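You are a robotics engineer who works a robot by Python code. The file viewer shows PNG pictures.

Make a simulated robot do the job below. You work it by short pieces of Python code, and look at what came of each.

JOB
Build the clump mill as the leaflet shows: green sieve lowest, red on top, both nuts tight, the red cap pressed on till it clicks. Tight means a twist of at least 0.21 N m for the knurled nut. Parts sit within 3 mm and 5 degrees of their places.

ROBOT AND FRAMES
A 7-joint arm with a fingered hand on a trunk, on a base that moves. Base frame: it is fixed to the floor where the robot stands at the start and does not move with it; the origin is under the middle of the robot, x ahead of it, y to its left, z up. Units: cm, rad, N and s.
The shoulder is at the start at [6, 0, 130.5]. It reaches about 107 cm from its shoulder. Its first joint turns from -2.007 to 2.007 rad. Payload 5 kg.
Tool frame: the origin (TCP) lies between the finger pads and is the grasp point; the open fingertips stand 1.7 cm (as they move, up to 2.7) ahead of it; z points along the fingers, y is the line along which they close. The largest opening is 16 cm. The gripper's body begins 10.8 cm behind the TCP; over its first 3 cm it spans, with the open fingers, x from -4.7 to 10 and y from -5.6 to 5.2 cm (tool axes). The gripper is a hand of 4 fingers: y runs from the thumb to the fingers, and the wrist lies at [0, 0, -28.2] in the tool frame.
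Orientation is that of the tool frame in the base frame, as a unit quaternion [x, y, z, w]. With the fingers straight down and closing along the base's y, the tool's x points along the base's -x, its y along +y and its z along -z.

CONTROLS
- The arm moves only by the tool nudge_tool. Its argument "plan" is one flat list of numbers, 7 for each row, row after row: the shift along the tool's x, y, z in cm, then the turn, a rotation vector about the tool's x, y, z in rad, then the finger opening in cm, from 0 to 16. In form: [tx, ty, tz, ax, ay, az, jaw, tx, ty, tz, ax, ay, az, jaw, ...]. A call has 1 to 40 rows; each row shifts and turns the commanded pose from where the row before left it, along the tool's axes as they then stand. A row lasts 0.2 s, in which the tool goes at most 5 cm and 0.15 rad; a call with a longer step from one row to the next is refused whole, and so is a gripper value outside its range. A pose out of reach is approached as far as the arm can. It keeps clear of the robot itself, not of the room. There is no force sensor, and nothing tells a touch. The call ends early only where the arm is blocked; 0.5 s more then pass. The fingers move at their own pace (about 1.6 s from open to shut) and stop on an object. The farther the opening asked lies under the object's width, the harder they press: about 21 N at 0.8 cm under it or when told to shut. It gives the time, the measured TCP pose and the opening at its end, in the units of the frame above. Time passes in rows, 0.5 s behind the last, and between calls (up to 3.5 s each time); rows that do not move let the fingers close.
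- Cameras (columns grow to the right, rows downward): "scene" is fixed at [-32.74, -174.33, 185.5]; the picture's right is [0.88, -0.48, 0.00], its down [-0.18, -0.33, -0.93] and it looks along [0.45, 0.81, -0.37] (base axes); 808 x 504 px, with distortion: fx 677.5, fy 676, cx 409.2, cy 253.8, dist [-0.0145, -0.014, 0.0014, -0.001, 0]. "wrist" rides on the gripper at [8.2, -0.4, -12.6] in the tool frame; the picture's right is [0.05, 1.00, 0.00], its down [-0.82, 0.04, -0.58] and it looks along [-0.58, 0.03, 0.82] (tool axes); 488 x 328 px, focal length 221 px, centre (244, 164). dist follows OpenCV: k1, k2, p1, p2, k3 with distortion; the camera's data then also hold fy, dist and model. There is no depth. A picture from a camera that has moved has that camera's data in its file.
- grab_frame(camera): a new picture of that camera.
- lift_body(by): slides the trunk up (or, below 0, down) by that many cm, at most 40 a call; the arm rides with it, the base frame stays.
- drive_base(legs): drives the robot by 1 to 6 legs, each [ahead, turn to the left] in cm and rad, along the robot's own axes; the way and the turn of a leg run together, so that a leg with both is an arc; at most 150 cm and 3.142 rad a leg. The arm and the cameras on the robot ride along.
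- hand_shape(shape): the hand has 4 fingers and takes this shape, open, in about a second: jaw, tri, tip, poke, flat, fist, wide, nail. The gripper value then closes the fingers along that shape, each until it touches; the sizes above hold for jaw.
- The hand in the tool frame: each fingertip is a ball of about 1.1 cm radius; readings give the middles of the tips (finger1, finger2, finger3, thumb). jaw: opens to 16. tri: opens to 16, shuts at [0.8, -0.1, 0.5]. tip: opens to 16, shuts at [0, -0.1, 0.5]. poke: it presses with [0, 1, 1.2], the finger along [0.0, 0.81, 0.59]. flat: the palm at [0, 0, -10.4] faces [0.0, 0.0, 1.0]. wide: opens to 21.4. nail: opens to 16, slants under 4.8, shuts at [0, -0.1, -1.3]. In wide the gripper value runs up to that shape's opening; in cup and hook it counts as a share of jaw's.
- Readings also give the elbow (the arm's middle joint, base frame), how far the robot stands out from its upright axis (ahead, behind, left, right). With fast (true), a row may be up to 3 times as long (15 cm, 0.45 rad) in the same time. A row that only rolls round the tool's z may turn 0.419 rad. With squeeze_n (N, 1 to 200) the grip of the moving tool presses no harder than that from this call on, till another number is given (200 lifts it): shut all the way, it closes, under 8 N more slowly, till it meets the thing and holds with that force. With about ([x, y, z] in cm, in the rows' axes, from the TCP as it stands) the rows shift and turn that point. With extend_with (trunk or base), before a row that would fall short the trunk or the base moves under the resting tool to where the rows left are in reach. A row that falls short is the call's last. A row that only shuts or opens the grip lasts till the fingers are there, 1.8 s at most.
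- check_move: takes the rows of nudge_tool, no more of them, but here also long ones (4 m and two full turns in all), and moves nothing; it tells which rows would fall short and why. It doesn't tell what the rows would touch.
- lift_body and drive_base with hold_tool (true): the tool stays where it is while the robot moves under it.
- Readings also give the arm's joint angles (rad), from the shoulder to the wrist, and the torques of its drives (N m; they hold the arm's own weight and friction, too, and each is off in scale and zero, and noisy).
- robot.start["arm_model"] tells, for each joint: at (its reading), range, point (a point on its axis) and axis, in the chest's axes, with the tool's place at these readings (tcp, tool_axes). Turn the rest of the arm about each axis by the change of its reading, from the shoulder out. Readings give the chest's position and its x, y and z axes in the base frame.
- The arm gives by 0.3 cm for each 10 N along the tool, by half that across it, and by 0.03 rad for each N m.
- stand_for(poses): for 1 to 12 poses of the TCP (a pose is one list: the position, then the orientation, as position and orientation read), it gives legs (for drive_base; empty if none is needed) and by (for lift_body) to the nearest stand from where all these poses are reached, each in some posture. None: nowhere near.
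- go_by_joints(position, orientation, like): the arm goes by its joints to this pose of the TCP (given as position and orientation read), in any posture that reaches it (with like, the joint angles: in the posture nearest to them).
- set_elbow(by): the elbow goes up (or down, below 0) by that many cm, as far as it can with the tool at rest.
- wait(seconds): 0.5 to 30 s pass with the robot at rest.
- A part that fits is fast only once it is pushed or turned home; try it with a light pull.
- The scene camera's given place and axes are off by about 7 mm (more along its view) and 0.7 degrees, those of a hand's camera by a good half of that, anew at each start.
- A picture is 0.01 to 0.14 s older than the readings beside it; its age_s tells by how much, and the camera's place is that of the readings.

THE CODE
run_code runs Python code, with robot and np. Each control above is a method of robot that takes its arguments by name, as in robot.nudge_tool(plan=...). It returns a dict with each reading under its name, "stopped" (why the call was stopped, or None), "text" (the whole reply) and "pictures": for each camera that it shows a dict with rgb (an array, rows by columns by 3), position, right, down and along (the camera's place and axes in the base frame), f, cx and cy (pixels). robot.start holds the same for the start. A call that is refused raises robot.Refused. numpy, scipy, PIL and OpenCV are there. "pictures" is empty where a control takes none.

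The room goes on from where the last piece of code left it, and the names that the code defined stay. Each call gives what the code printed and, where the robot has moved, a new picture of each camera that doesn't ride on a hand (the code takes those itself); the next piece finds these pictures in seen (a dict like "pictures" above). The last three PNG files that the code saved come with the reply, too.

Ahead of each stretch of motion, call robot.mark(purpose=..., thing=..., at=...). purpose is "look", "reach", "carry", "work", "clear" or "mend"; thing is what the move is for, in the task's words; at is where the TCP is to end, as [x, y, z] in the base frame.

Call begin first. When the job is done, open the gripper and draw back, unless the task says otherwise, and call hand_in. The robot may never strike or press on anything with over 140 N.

Request:
begin()

```text
The code runs in /workdir/runs/start0.
time: 0.0
position: [43.45, -28.62, 115.83]
orientation: [0.0, 1.0, 0.0, 0.0]
grip_width: 16.03
shape: jaw
fingertips: [[3.06, 9.04, 0.74], [-0.01, 8.95, 0.7], [-2.98, 9.0, 0.73], [-0.02, -9.19, 0.45]]
joint angles: [0.44, 0.293, -0.244, 1.991, -0.18, 1.014, -2.574]
joint torques: [1.01, -21.27, -1.64, -8.91, -0.11, 0.3, 0.1]
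elbow: [18.88, -7.14, 166.31]
trunk travel left (down, up): [-91.4, 7.6]
robot x, y, heading: [0.29, 0.13, -0.005]
stands out: [50.1, 30.2, 34.5, 39.5]
chest position: [0.08, 0.05, 130.54]
chest axes: [[1.0, 0.0, 0.0], [0.0, 1.0, 0.0], [0.0, 0.0, 1.0]]
at 0 s; pictures: scene
```

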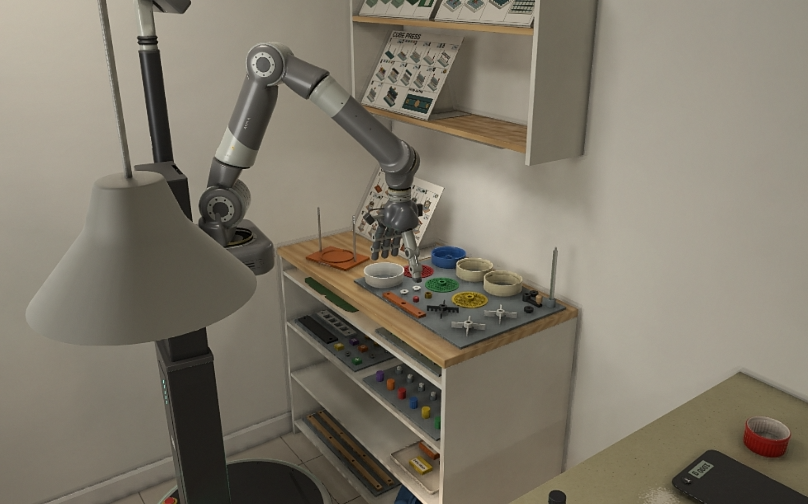

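```python
from PIL import Image
import cv2
print(robot.start.keys())
for k,v in robot.start.items():
    if k not in('pictures','text'): print(k,v)
r=robot.grab_frame(camera='wrist')
p=r['pictures']['wrist']
print({k:v for k,v in p.items() if k!='rgb'})
Image.fromarray(p['rgb']).resize((1464,984),Image.LANCZOS).save('w.png')
s=robot.grab_frame(camera='scene')['pictures']['scene']
print({k:v for k,v in s.items() if k!='rgb'})
Image.fromarray(s['rgb']).crop((270,150,590,380)).resize((1600,1150),Image.LANCZOS).save('s.png')
```

```text
dict_keys(['stopped', 'text', 'time', 'position', 'orientation', 'grip_width', 'shape', 'fingertips', 'joint angles', 'joint torques', 'elbow', 'trunk travel left (down, up)', 'robot x, y, heading', 'stands out', 'chest position', 'chest axes', 'pictures', 'arm_model'])
stopped None
time 0.0
position [43.45, -28.62, 115.83]
orientation [0.0, 1.0, 0.0, 0.0]
grip_width 16.03
shape jaw
fingertips [[3.06, 9.04, 0.74], [-0.01, 8.95, 0.7], [-2.98, 9.0, 0.73], [-0.02, -9.19, 0.45]]
joint angles [0.44, 0.293, -0.244, 1.991, -0.18, 1.014, -2.574]
joint torques [1.01, -21.27, -1.64, -8.91, -0.11, 0.3, 0.1]
elbow [18.88, -7.14, 166.31]
trunk travel left (down, up) [-91.4, 7.6]
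robot x, y, heading [0.29, 0.13, -0.005]
stands out [50.1, 30.2, 34.5, 39.5]
chest position [0.08, 0.05, 130.54]
chest axes [[1.0, 0.0, 0.0], [0.0, 1.0, 0.0], [0.0, 0.0, 1.0]]
arm_model {'at': [0.44017, 0.29269, -0.244, 1.9916, -0.17942, 1.01386, -2.57488], 'range': [[-1.95477, 1.95477], [-0.31416, 2.70526], [-2.56563, 2.56563], [0.03491, 2.56563], [-2.86234, 2.86234], [-2.86234, 2.86234], [-3.00197, 3.00197]], 'point': [[6.0, 0.0, -9.99], [5.99, 0.0, 0.01], [9.02, -1.42, 11.12], [19.01, -7.18, 35.94], [28.27, -15.04, 30.82], [43.42, -28.69, 13.53], [43.42, -28.69, 6.53]], 'axis': [[0.0, 0.0, -1.0], [0.426, 0.9047, 0.0], [0.2609, -0.1229, 0.9575], [0.6227, 0.7793, -0.0697], [0.5668, -0.5107, -0.6465], [0.7307, 0.4647, -0.5001], [0.0001, 0.0, -1.0]], 'slides': [False, False, False, False, False, False, False], 'tcp': [43.42, -28.69, -14.64], 'tool_axes': [[-1.0, 0.0002, -0.0001], [0.0002, 1.0, 0.0], [0.0001, 0.0, -1.0]]}
{'position': array([ 35.2 , -29.2 , 128.36]), 'right': array([-5.200e-02,  9.987e-01, -7.000e-04]), 'down': array([0.8156, 0.0429, 0.5771]), 'along': array([ 0.5763,  0.0294, -0.8167]), 'f': 220.6, 'cx': 244.0, 'cy': 164.0, 'age_s': 0.04}
{'position': array([ -32.74, -174.33,  185.5 ]), 'right': array([ 0.8766, -0.4813,  0.    ]), 'down': array([-0.1797, -0.3273, -0.9277]), 'along': array([ 0.4465,  0.8132, -0.3734]), 'f': 677.5, 'cx': 409.2, 'cy': 253.8, 'fy': 676.0, 'dist': array([-0.0145, -0.014 ,  0.0014, -0.001 ,  0.    ]), 'model': 'radial', 'age_s': 0.117}
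at 0 s; pictures: w.png, s.png
```

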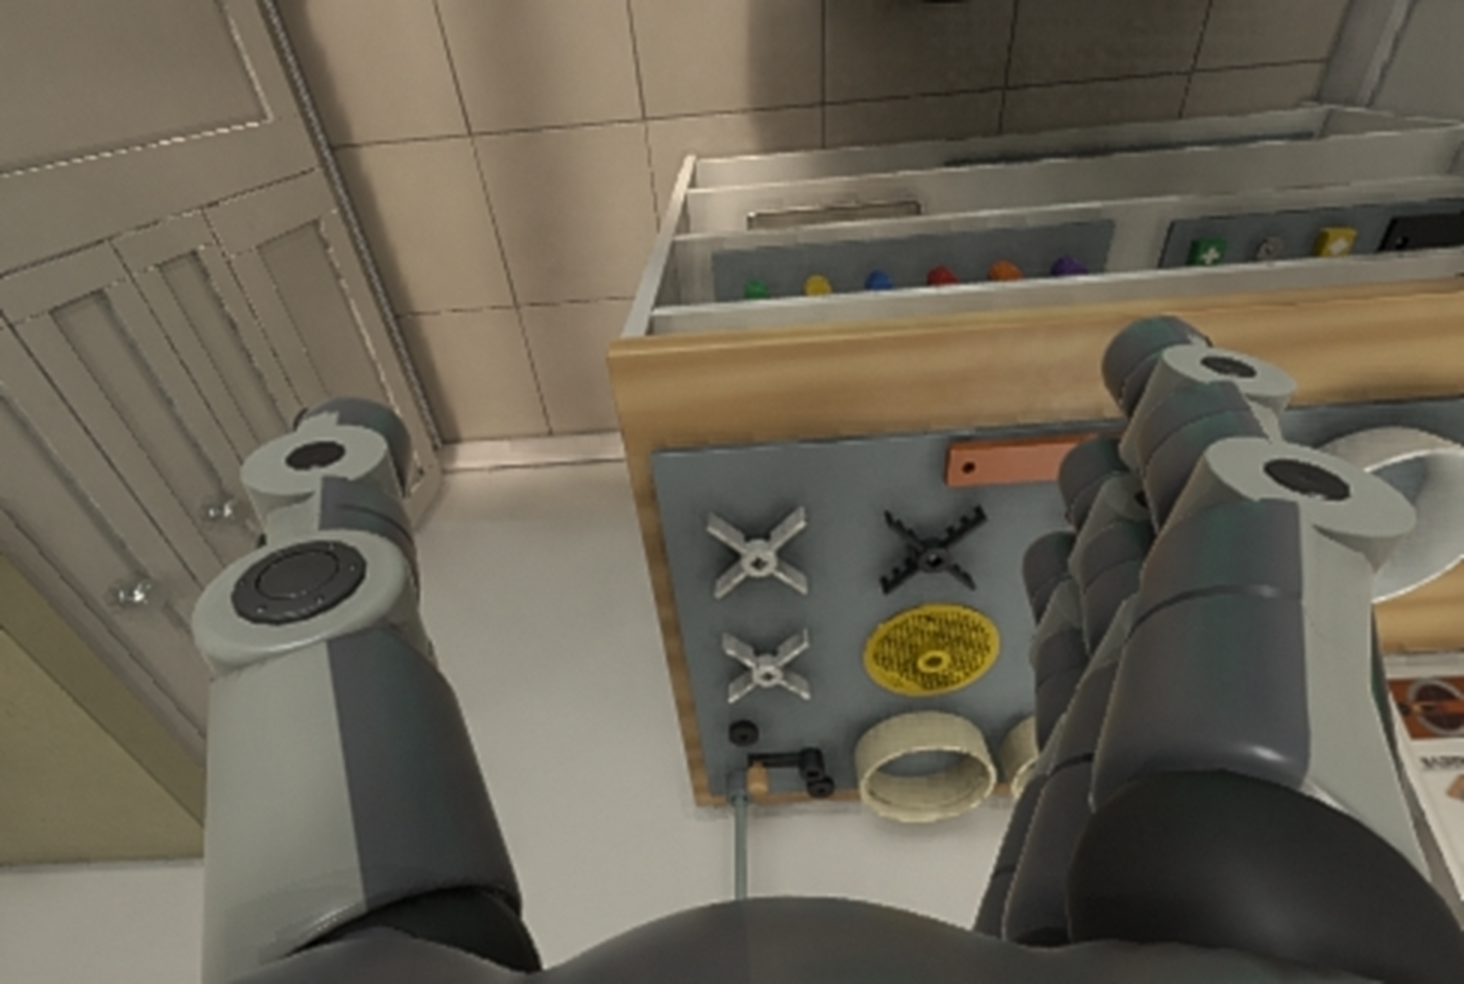

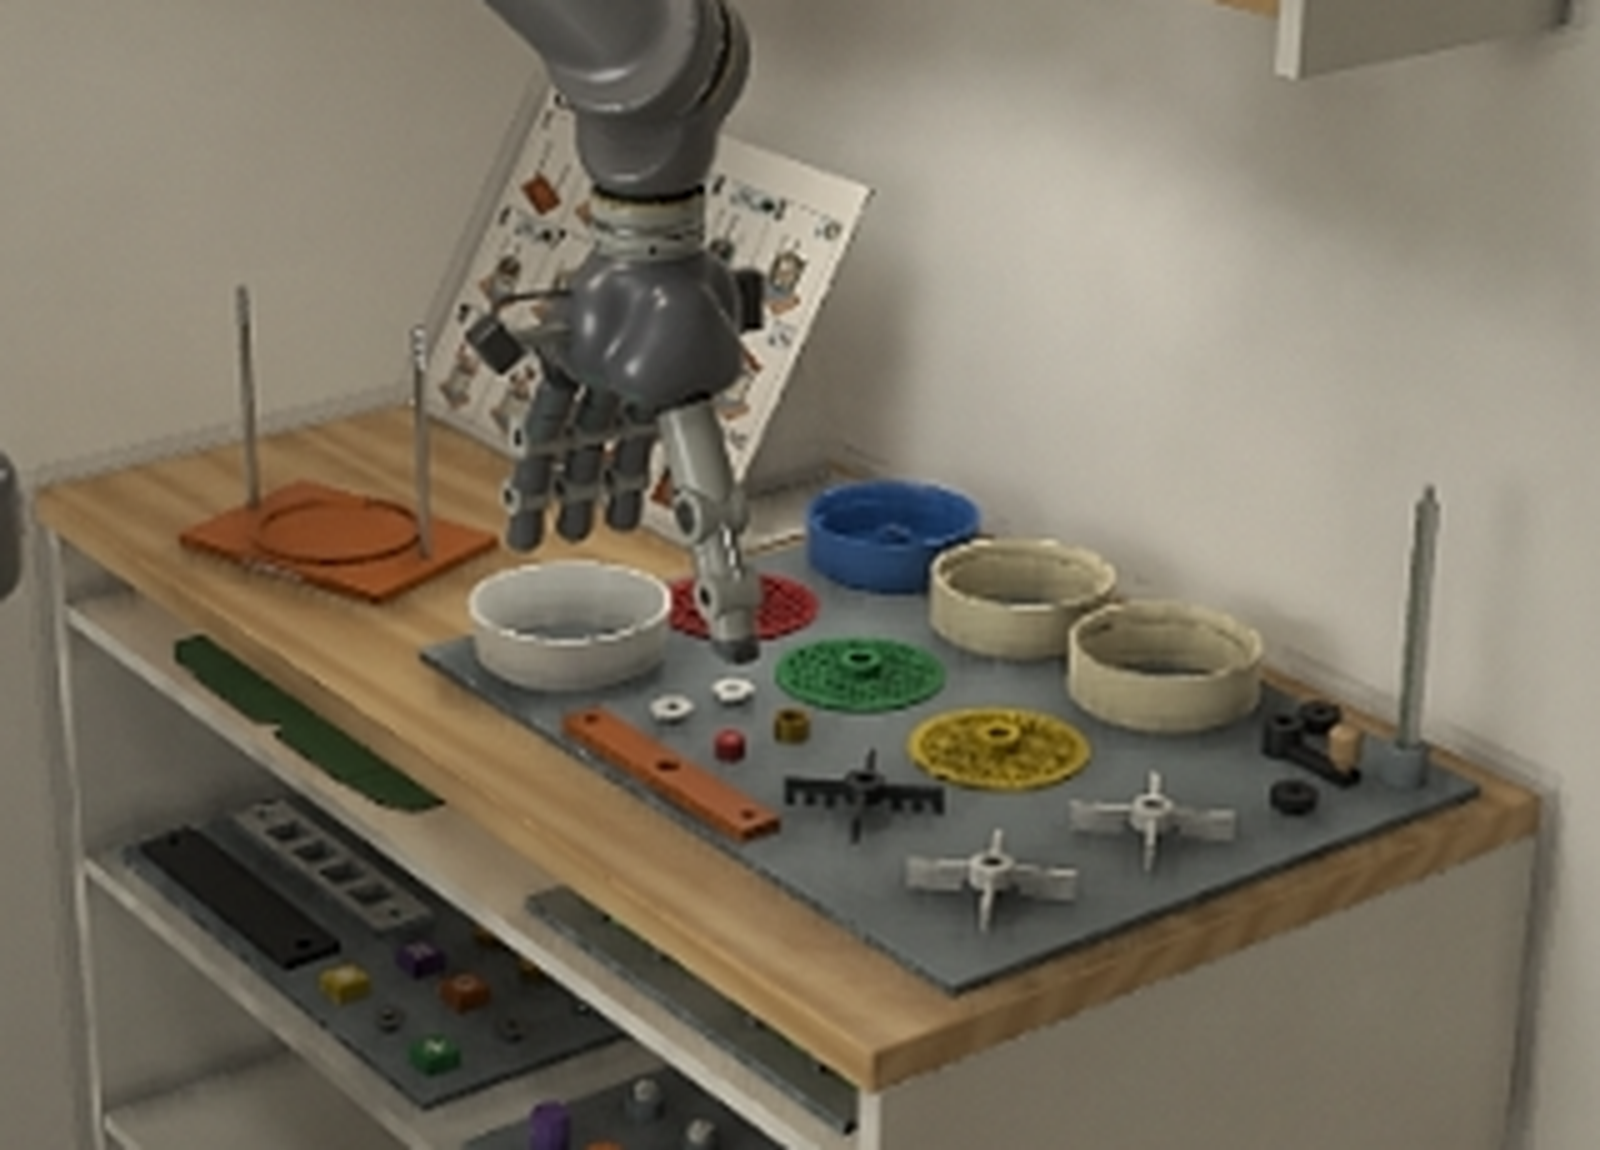

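```python
from scipy.spatial.transform import Rotation as Rot
from scipy.optimize import least_squares
np.set_printoptions(precision=2,suppress=True,linewidth=160)
def ray(p,u,v):
    if 'dist' in p:
        K=np.array([[p['f'],0,p['cx']],[0,p.get('fy',p['f']),p['cy']],[0,0,1]])
        x,y=cv2.undistortPoints(np.array([[[u,v]]],float),K,np.array(p['dist'],float))[0,0]
    else:
        x=(u-p['cx'])/p['f'];y=(v-p['cy'])/p['f']
    d=np.array(p['along'])+x*np.array(p['right'])+y*np.array(p['down'])
    return np.array(p['position'],float),d/np.linalg.norm(d)
def proj(p,X):
    X=np.atleast_2d(np.array(X,float))-p['position']
    M=np.array([p['right'],p['down'],p['along']])
    c=X@M.T
    x=c[:,0]/c[:,2];y=c[:,1]/c[:,2]
    if 'dist' in p:
        k1,k2,p1,p2,k3=p['dist'];r2=x*x+y*y
        rad=1+k1*r2+k2*r2*r2+k3*r2**3
        x,y=x*rad+2*p1*x*y+p2*(r2+2*x*x),y*rad+p1*(r2+2*y*y)+2*p2*x*y
    return np.stack([p['cx']+p['f']*x,p['cy']+p.get('fy',p['f'])*y],1)
def onz(p,u,v,z):
    o,d=ray(p,u,v);return o+d*(z-o[2])/d[2]
def tri(obs):
    A=np.zeros((3,3));b=np.zeros(3)
    for p,u,v in obs:
        o,d=ray(p,u,v);M=np.eye(3)-np.outer(d,d);A+=M;b+=M@o
    X=np.linalg.solve(A,b)
    return X,[round(float(np.linalg.norm(np.cross(X-ray(p,u,v)[0],ray(p,u,v)[1]))),2) for p,u,v in obs]
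W0=p;S0=s
def sc(x,y): return (S0,270+x/5-0.5+0.1,150+y/5-0.5+0.1)
def wc(x,y): return (W0,x/3-0.333,y/3-0.333)
for n,a,b in [('corner',(875,1055),(610,343)),('matcorner',(955,988),(655,452)),('matfar',(1478,790),(712,795)),('rot1',(993,862),(758,565)),('rot2',(1153,803),(767,676)),('black',(865,775),(932,560)),('yellow',(1000,733),(934,662)),('barhole',(748,815),(968,467)),('nut',(1295,790),(743,735))]:
    print(n,tri([sc(*a),wc(*b)]))
```

```text
corner (array([ 53.18, -36.55,  88.01]), [0.86, 0.86])
matcorner (array([ 60.63, -33.58,  88.74]), [0.61, 0.61])
matfar (array([104.49, -27.91,  88.36]), [0.31, 0.31])
rot1 (array([ 68.51, -25.68,  91.2 ]), [0.47, 0.47])
rot2 (array([ 81.49, -23.88,  91.02]), [0.56, 0.56])
black (array([ 67.16, -12.96,  91.67]), [0.65, 0.65])
yellow (array([79.83, -9.41, 90.18]), [0.52, 0.52])
barhole (array([ 59.41, -12.02,  90.58]), [0.48, 0.48])
nut (array([ 91.46, -25.32,  90.09]), [0.6, 0.6])
at 0 s; pictures: none, as the robot has not moved
```

```python
for n,a,z in [('corner',(875,1055),88),('cornerL',(35,492),88),('cornerFar',(1540,797),88),('cornerFL',(400,405),88),('base1',(180,540),89),('base2',(378,595),89),('base3',(497,542),89),('base4',(300,482),89),('rodL',(253,505),89),('rodR',(427,555),89),('white',(570,600),93),('blue',(893,510),93),('b1',(1022,573),93),('b2',(1165,637),93),('red',(745,605),89),('green',(860,675),89),('yellow',(1000,750),89),('shaft',(1405,780),88.5),('leafBL',(420,415),88),('leafBR',(700,545),88)]:
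    print(n,onz(*sc(*a),z))
print(tri([sc(1428,490),wc(741,897)]))
Image.fromarray(s['rgb']).crop((340,0,600,260)).resize((1300,1300),Image.LANCZOS).save('s.png')
```

```text
corner [ 54.26 -36.25  88.  ]
cornerL [41.04 68.55 88.  ]
cornerFar [108.37 -29.62  88.  ]
cornerFL [74.47 73.1  88.  ]
base1 [46.65 51.24 89.  ]
base2 [55.45 34.38 89.  ]
base3 [67.38 39.39 89.  ]
base4 [59.22 58.09 89.  ]
rodL [54.14 55.28 89.  ]
rodR [61.71 39.59 89.  ]
white [63.06 18.53 93.  ]
blue [91.52 22.11 93.  ]
b1 [93.15  7.52 93.  ]
b2 [95.38 -6.42 93.  ]
red [77.82 20.   89.  ]
green [78.75  5.66 89.  ]
yellow [80.63 -8.85 89.  ]
shaft [101.67 -24.29  88.5 ]
leafBL [74.93 70.05 88.  ]
leafBR [81.63 33.66 88.  ]
(array([ 99.96, -24.72, 104.83]), [4.15, 4.15])
at 0 s; pictures: s.png
```

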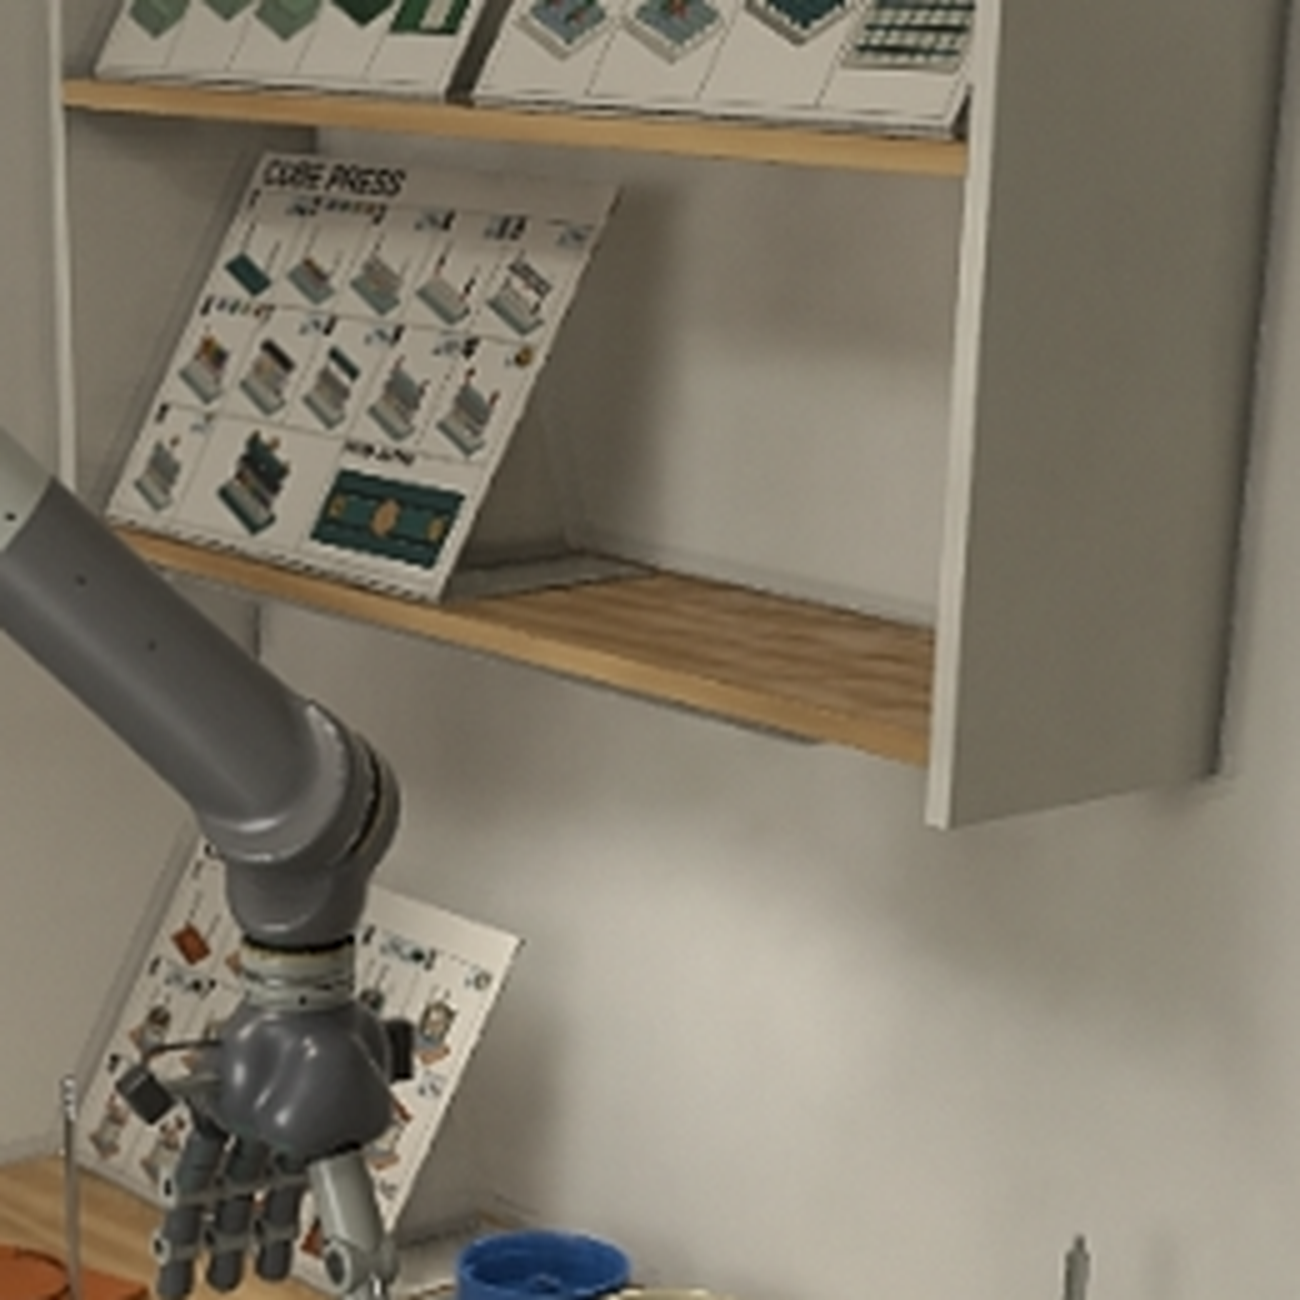

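```python
def onplane(p,u,v,P0,n):
    o,d=ray(p,u,v);return o+d*((np.array(P0)-o)@n)/(d@n)
def sc2(x,y): return (S0,340+x/5-0.4,y/5-0.4)
ex=np.array([0.992,0.125,0]);ey=np.array([-0.125,0.992,0])
wall=np.array([109,-29.6,88])
B=onplane(*sc2(1220,775),wall,ex);print('shelf back bottom',B)
F=onplane(*sc2(940,828),B,ey);print('front bottom',F, (F-B)@ex)
print('shelf under', onplane(*sc2(930,765),F,ex), onplane(*sc2(110,555),F,ex))
BR=np.array([81.63,33.66,88]);BL=np.array([74.93,70.05,88])
e=(BL-BR)/np.linalg.norm(BL-BR)
TR=onplane(*sc2(525,940),BR,e);print('TR',TR,np.linalg.norm(TR-BR))
def quat(yaw):  # fingers down, yaw about base z
    return (Rot.from_euler('z',yaw)*Rot.from_quat([0,1,0,0])).as_quat().tolist()
poses=[[101,-24.5,103]+quat(0),[57,46,115]+quat(0),[91,22,91]+quat(0),[68,-25,90]+quat(0),[57,46,90]+quat(0)]
print(robot.stand_for(poses=poses)['text'])
Image.fromarray(s['rgb']).crop((100,300,420,504)).resize((1280,816),Image.LANCZOS).save('s.png')
```

```text
shelf back bottom [108.48 -25.45 137.67]
front bottom [ 85.15 -28.39 137.94] -23.506283216762533
shelf under [ 85.02 -27.32 141.32] [ 74.31  57.61 140.81]
TR [ 98.52  36.77 112.79] 30.157587430638024
legs: None
by: None
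at 0 s; pictures: scene, s.png
```

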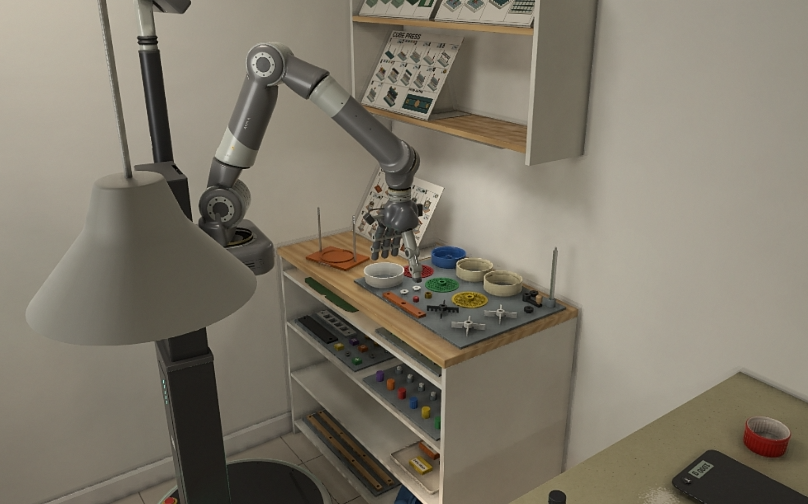

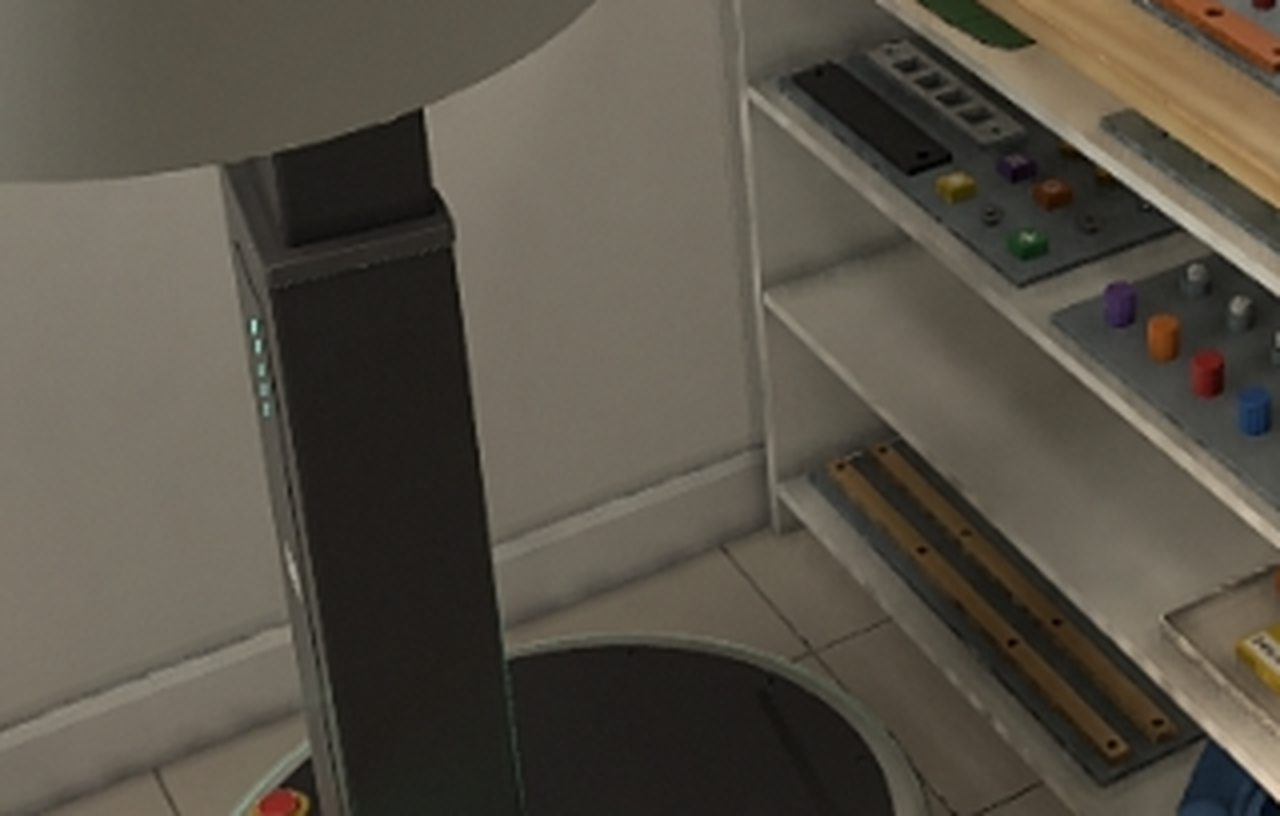

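```python
import pickle
class St: pass
G=St(); G.p=np.array(robot.start['position'],float); G.R=Rot.from_quat(robot.start['orientation']); G.jaw=16.0; G.last=robot.start; G.pics={}
DOWN=Rot.from_quat([0,1,0,0])
def Rz(a): return Rot.from_euler('z',a)
def ori(yaw=0,tilt=0,roll=0):
    # yaw about base z; tilt>0 points the fingers away from the camera side (ahead); roll about the yawed x
    return Rz(yaw)*Rot.from_euler('x',roll)*Rot.from_euler('y',-tilt)*DOWN
def sync(r):
    G.p=np.array(r['position'],float);G.R=Rot.from_quat(r['orientation']);G.last=r
def show(r):
    Rm=Rot.from_quat(r['orientation'])
    print('t',r['time'],'pos',r['position'],'err',np.array(r['position'])-G.p,'rerr',np.round((Rm*G.R.inv()).as_rotvec(),3).tolist(),'grip',r['grip_width'],'stopped',r['stopped'])
    print('  q',r['joint angles'],'tau',r['joint torques'],'elbow',r['elbow'],'chest',r['chest position'])
def mkrows(wps,v=4.0,w=0.13,ease=True,p0=None,R0=None,j0=None):
    # wps: list of (pos, R or None, jaw or None[, v]) ; polyline with eased ends
    p=G.p.copy() if p0 is None else np.array(p0,float);R=G.R if R0 is None else R0;j=G.jaw if j0 is None else j0
    rows=[]
    for wp in wps:
        p1=p if wp[0] is None else np.array(wp[0],float);R1=R if wp[1] is None else wp[1];j1=j if wp[2] is None else wp[2]
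        vv=wp[3] if len(wp)>3 else v
        rv=(R.inv()*R1).as_rotvec()
        rollonly=np.linalg.norm(rv[:2])<1e-6 and np.linalg.norm(p1-p)<1e-6
        n=max(1,int(np.ceil(max(np.linalg.norm(p1-p)/vv,np.linalg.norm(rv)/w)-1e-9)))
        pa,Ra=p.copy(),R
        for i in range(1,n+1):
            s_=i/n
            pb=p+(p1-p)*s_;Rb=R*Rot.from_rotvec(rv*s_)
            rows.append(list(Ra.inv().apply(pb-pa))+list((Ra.inv()*Rb).as_rotvec())+[float(j+(j1-j)*s_)])
            pa,Ra=pb,Rb
        p,R,j=p1,R1,j1
    return rows,p,R,j
def flat(rows): return [float(x) for r_ in rows for x in r_]
def go(wps,v=4.0,w=0.13,hold=0,quiet=False,**kw):
    rows,p,R,j=mkrows(wps,v,w)
    rows+= [[0,0,0,0,0,0,j]]*hold
    for i in range(0,len(rows),40):
        r=robot.nudge_tool(plan=flat(rows[i:i+40]),**kw)
        if r['stopped']:
            print('STOPPED',r['text']);sync(r);G.jaw=j;return r
    G.p,G.R,G.jaw,G.last=p,R,j,r
    if not quiet: show(r)
    return r
def chk(wps,**kw):
    rows,p,R,j=mkrows(wps,v=30,w=0.6,**kw)
    print(robot.check_move(plan=flat(rows))['text'])
def snap(name,cam='wrist'):
    q=robot.grab_frame(camera=cam)['pictures'][cam];q['tcp']=np.array(G.last['position']);q['quat']=np.array(G.last['orientation']);q['tips']=G.last['fingertips'];G.pics[name]=q;return q
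def save(q,fn,box=None,k=3,rot=False):
    im=Image.fromarray(q['rgb'])
    if box: im=im.crop(box)
    im=im.resize((int(im.width*k),int(im.height*k)),Image.BICUBIC)
    if rot: im=im.rotate(180)
    im.save(fn)
G.pics['W0']=W0;G.pics['S0']=S0
robot.mark(purpose='look',thing='leaflet',at=[58.5,-28.6,115.8])
r=robot.drive_base(legs=[[15,0]]);print(r['text']);sync(r)
G.R=ori(0)
q=snap('A');save(q,'w.png')
```

```text
time: 1.4
position: [58.27, -28.59, 115.94]
orientation: [-0.002, 1.0, 0.001, 0.0]
grip_width: 16.03
shape: jaw
fingertips: [[3.06, 9.04, 0.74], [-0.01, 8.95, 0.7], [-2.98, 9.0, 0.73], [-0.02, -9.19, 0.45]]
joint angles: [0.44, 0.293, -0.244, 1.991, -0.18, 1.014, -2.574]
joint torques: [0.83, -20.28, 0.17, -9.23, 0.17, 0.1, 0.02]
elbow: [33.61, -6.98, 166.58]
trunk travel left (down, up): [-91.4, 7.6]
robot x, y, heading: [14.79, 0.12, 0.005]
stands out: [49.9, 30.2, 34.5, 39.5]
chest position: [14.7, -0.06, 130.44]
chest axes: [[1.0, 0.0046, 0.0011], [-0.0046, 1.0, 0.0], [-0.0011, 0.0, 1.0]]
at 1 s; pictures: scene, w.png
```

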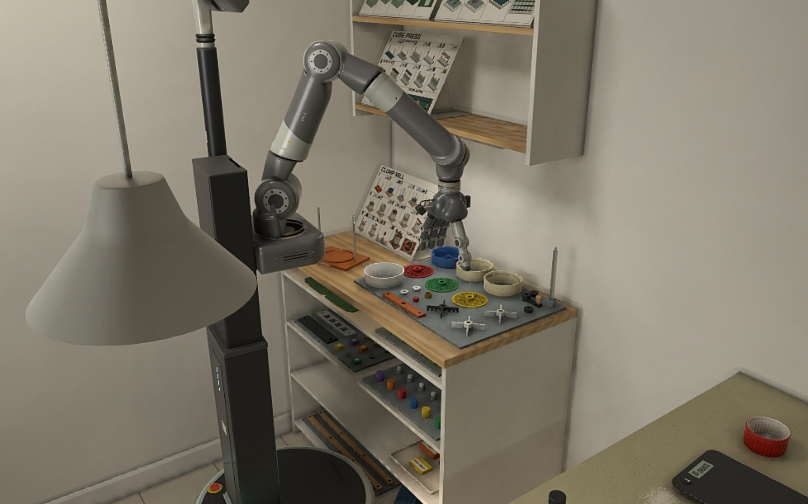

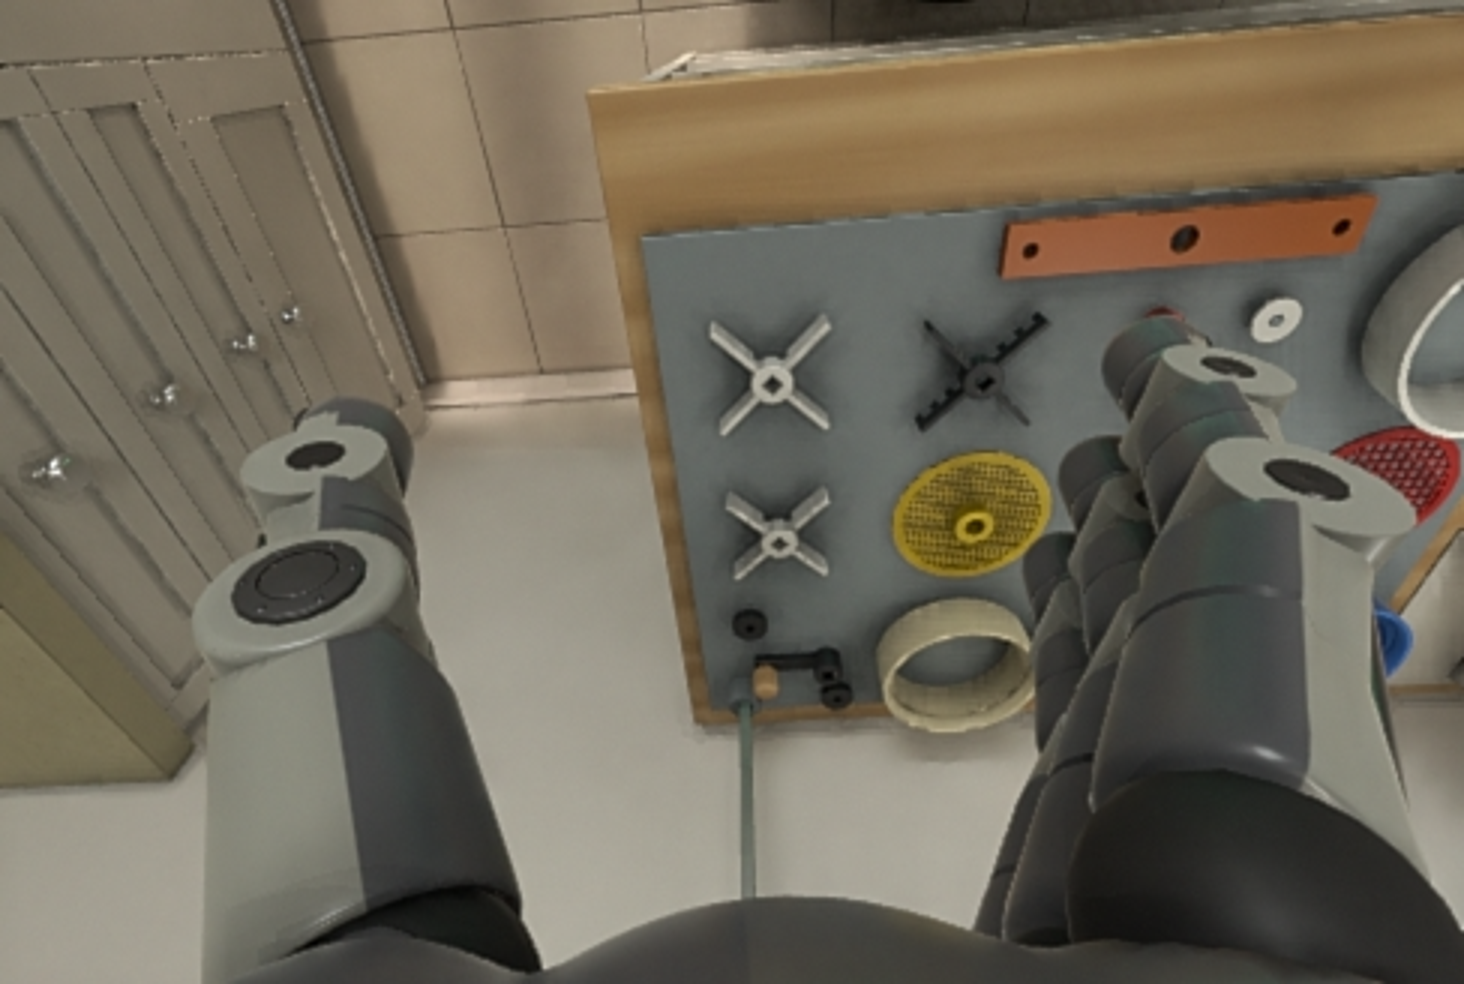

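```python
S1=snap('S1','scene')
save(S1,'s.png',(340,155,460,275),9)
robot.mark(purpose='look',thing='leaflet',at=[73,51,110])
go([([69,-6,105],ori(0.05),None)])
q=snap('B');save(q,'w1.png')
go([([69,17,106],ori(0.1),None)])
q=snap('C');save(q,'w2.png')
```

```text
t 3.4 pos [68.96, -5.84, 104.99] err [-0.04  0.16 -0.01] rerr [0.002, 0.004, 0.002] grip 16.03 stopped None
  q [0.052, 0.504, -0.086, 2.005, -0.12, 0.738, -1.995] tau [1.33, -25.05, -0.15, -7.24, 0.07, 0.12, 0.02] elbow [42.93, -1.3, 162.6] chest [14.82, 0.11, 130.51]
t 5.1 pos [68.8, 17.42, 105.92] err [-0.2   0.42 -0.08] rerr [-0.004, -0.004, 0.004] grip 16.03 stopped None
  q [-0.407, 0.531, -0.077, 1.923, -0.154, 0.799, -1.58] tau [0.9, -26.07, -0.58, -8.12, 0.0, 0.09, 0.12] elbow [41.95, 9.14, 162.12] chest [14.85, 0.16, 130.5]
at 5 s; pictures: scene, s.png, w1.png, w2.png
```

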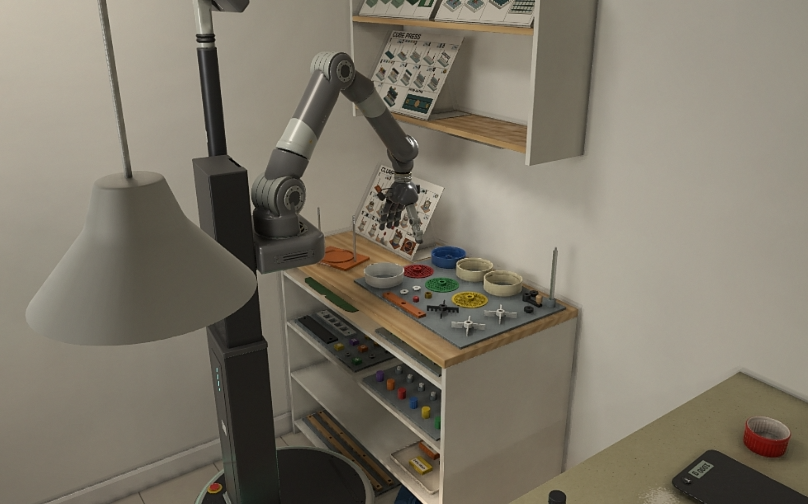

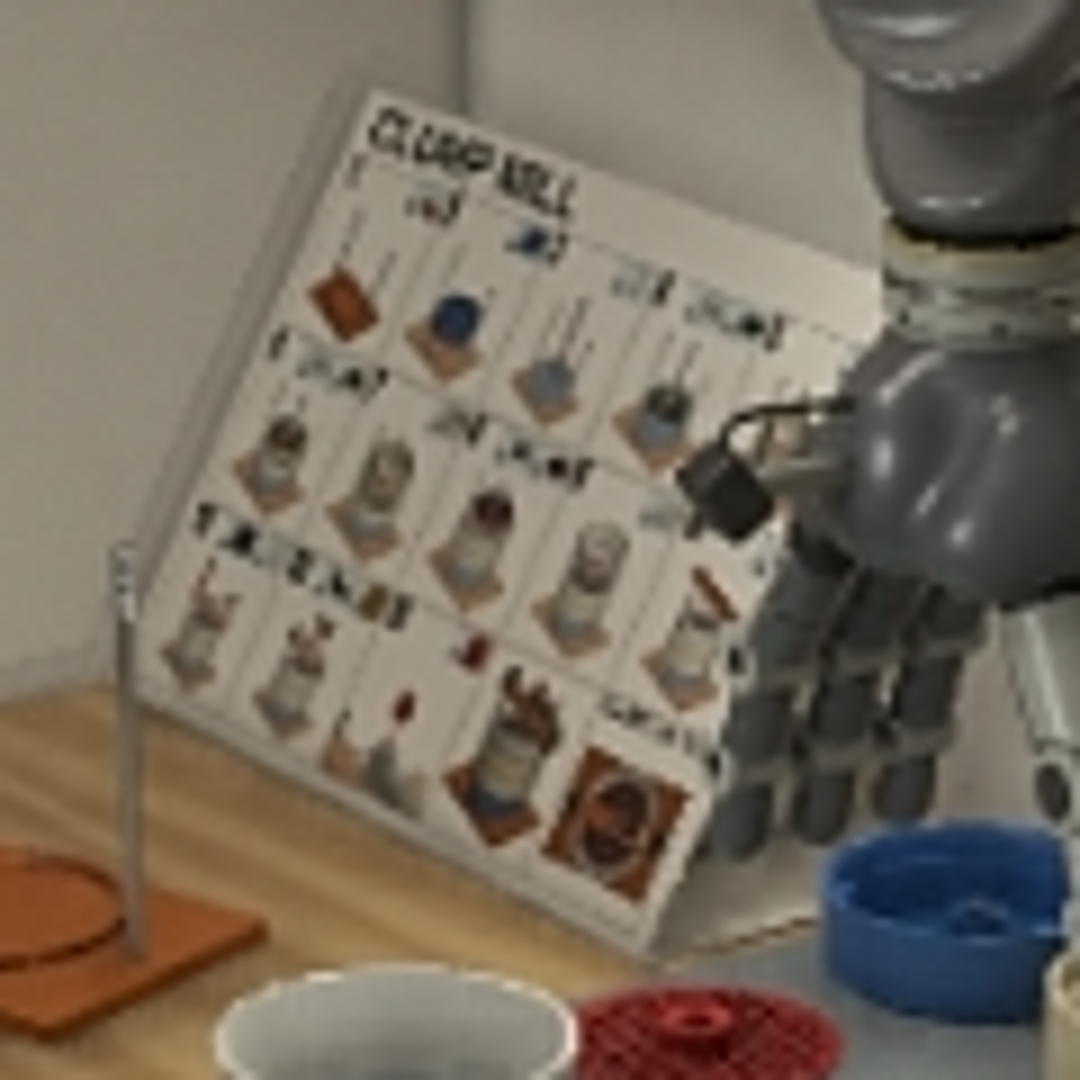

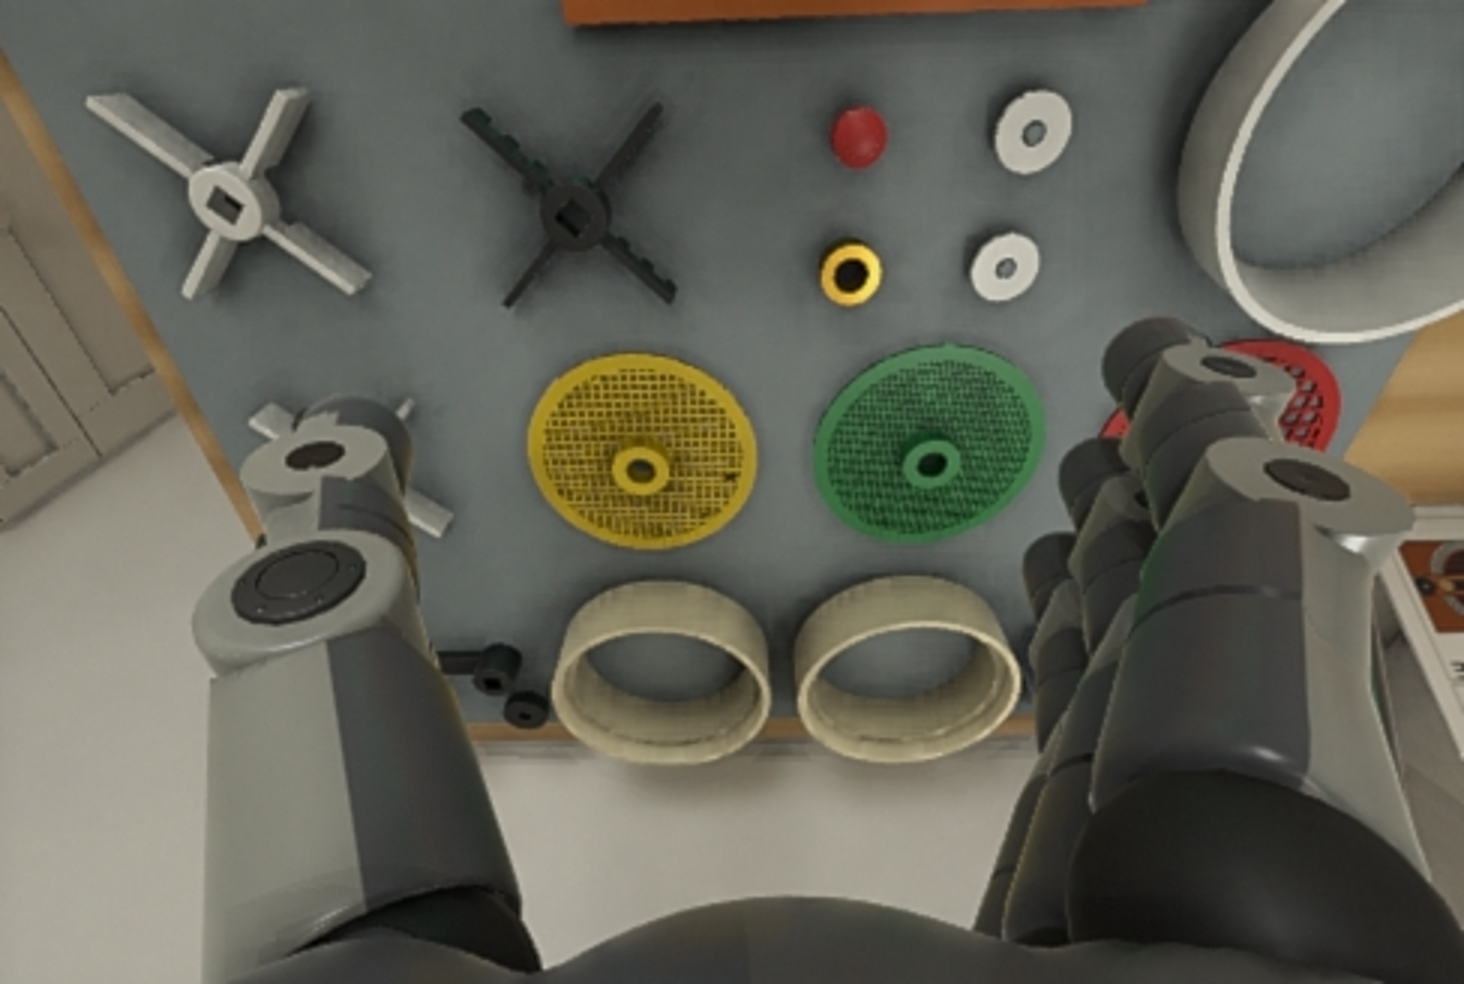

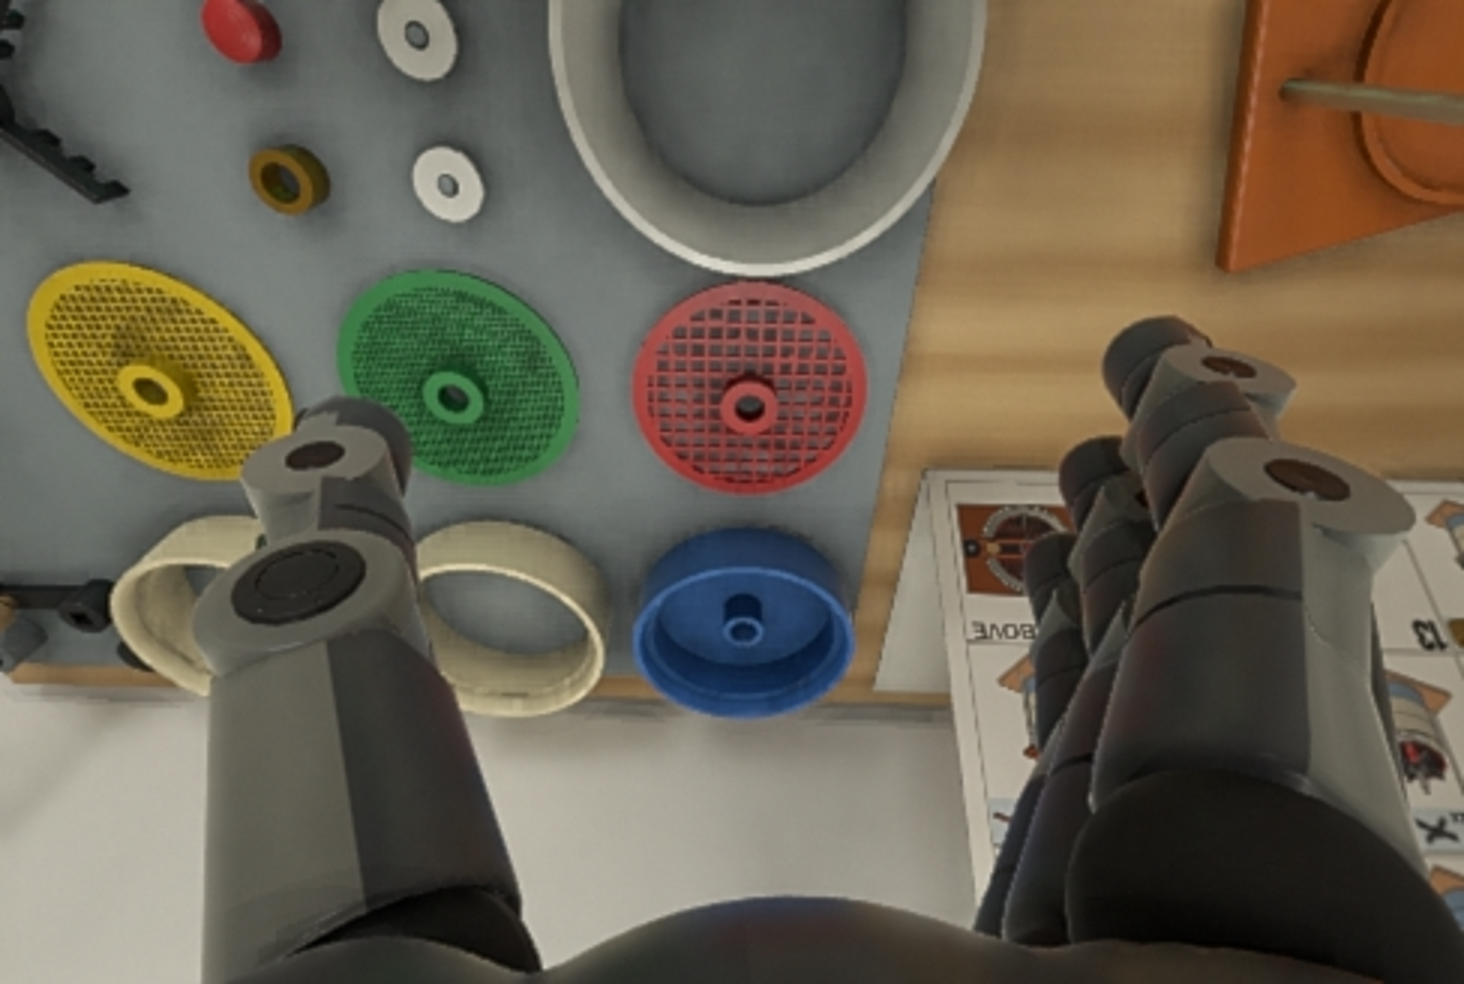

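```python
print(tri([(G.pics['C'],925/3,470/3),(S1,340+648/9,155+965/9)]))
go([([70,32,111],ori(0.15,0.18),None),([73,51,109],ori(0.18,0.35),None)])
q=snap('L1');save(q,'w1.png',rot=True,k=4)
```

```text
(array([79.63, 29.47, 88.12]), [0.7, 0.7])
t 7.3 pos [72.54, 51.34, 108.98] err [-0.46  0.34 -0.02] rerr [0.0, 0.001, 0.003] grip 16.03 stopped None
  q [-0.958, 0.806, -0.155, 1.372, -0.379, 0.822, -0.988] tau [1.28, -33.69, -1.89, -9.61, -0.18, -0.5, 0.08] elbow [38.93, 24.95, 154.33] chest [14.84, 0.15, 130.47]
at 7 s; pictures: scene, w1.png
```

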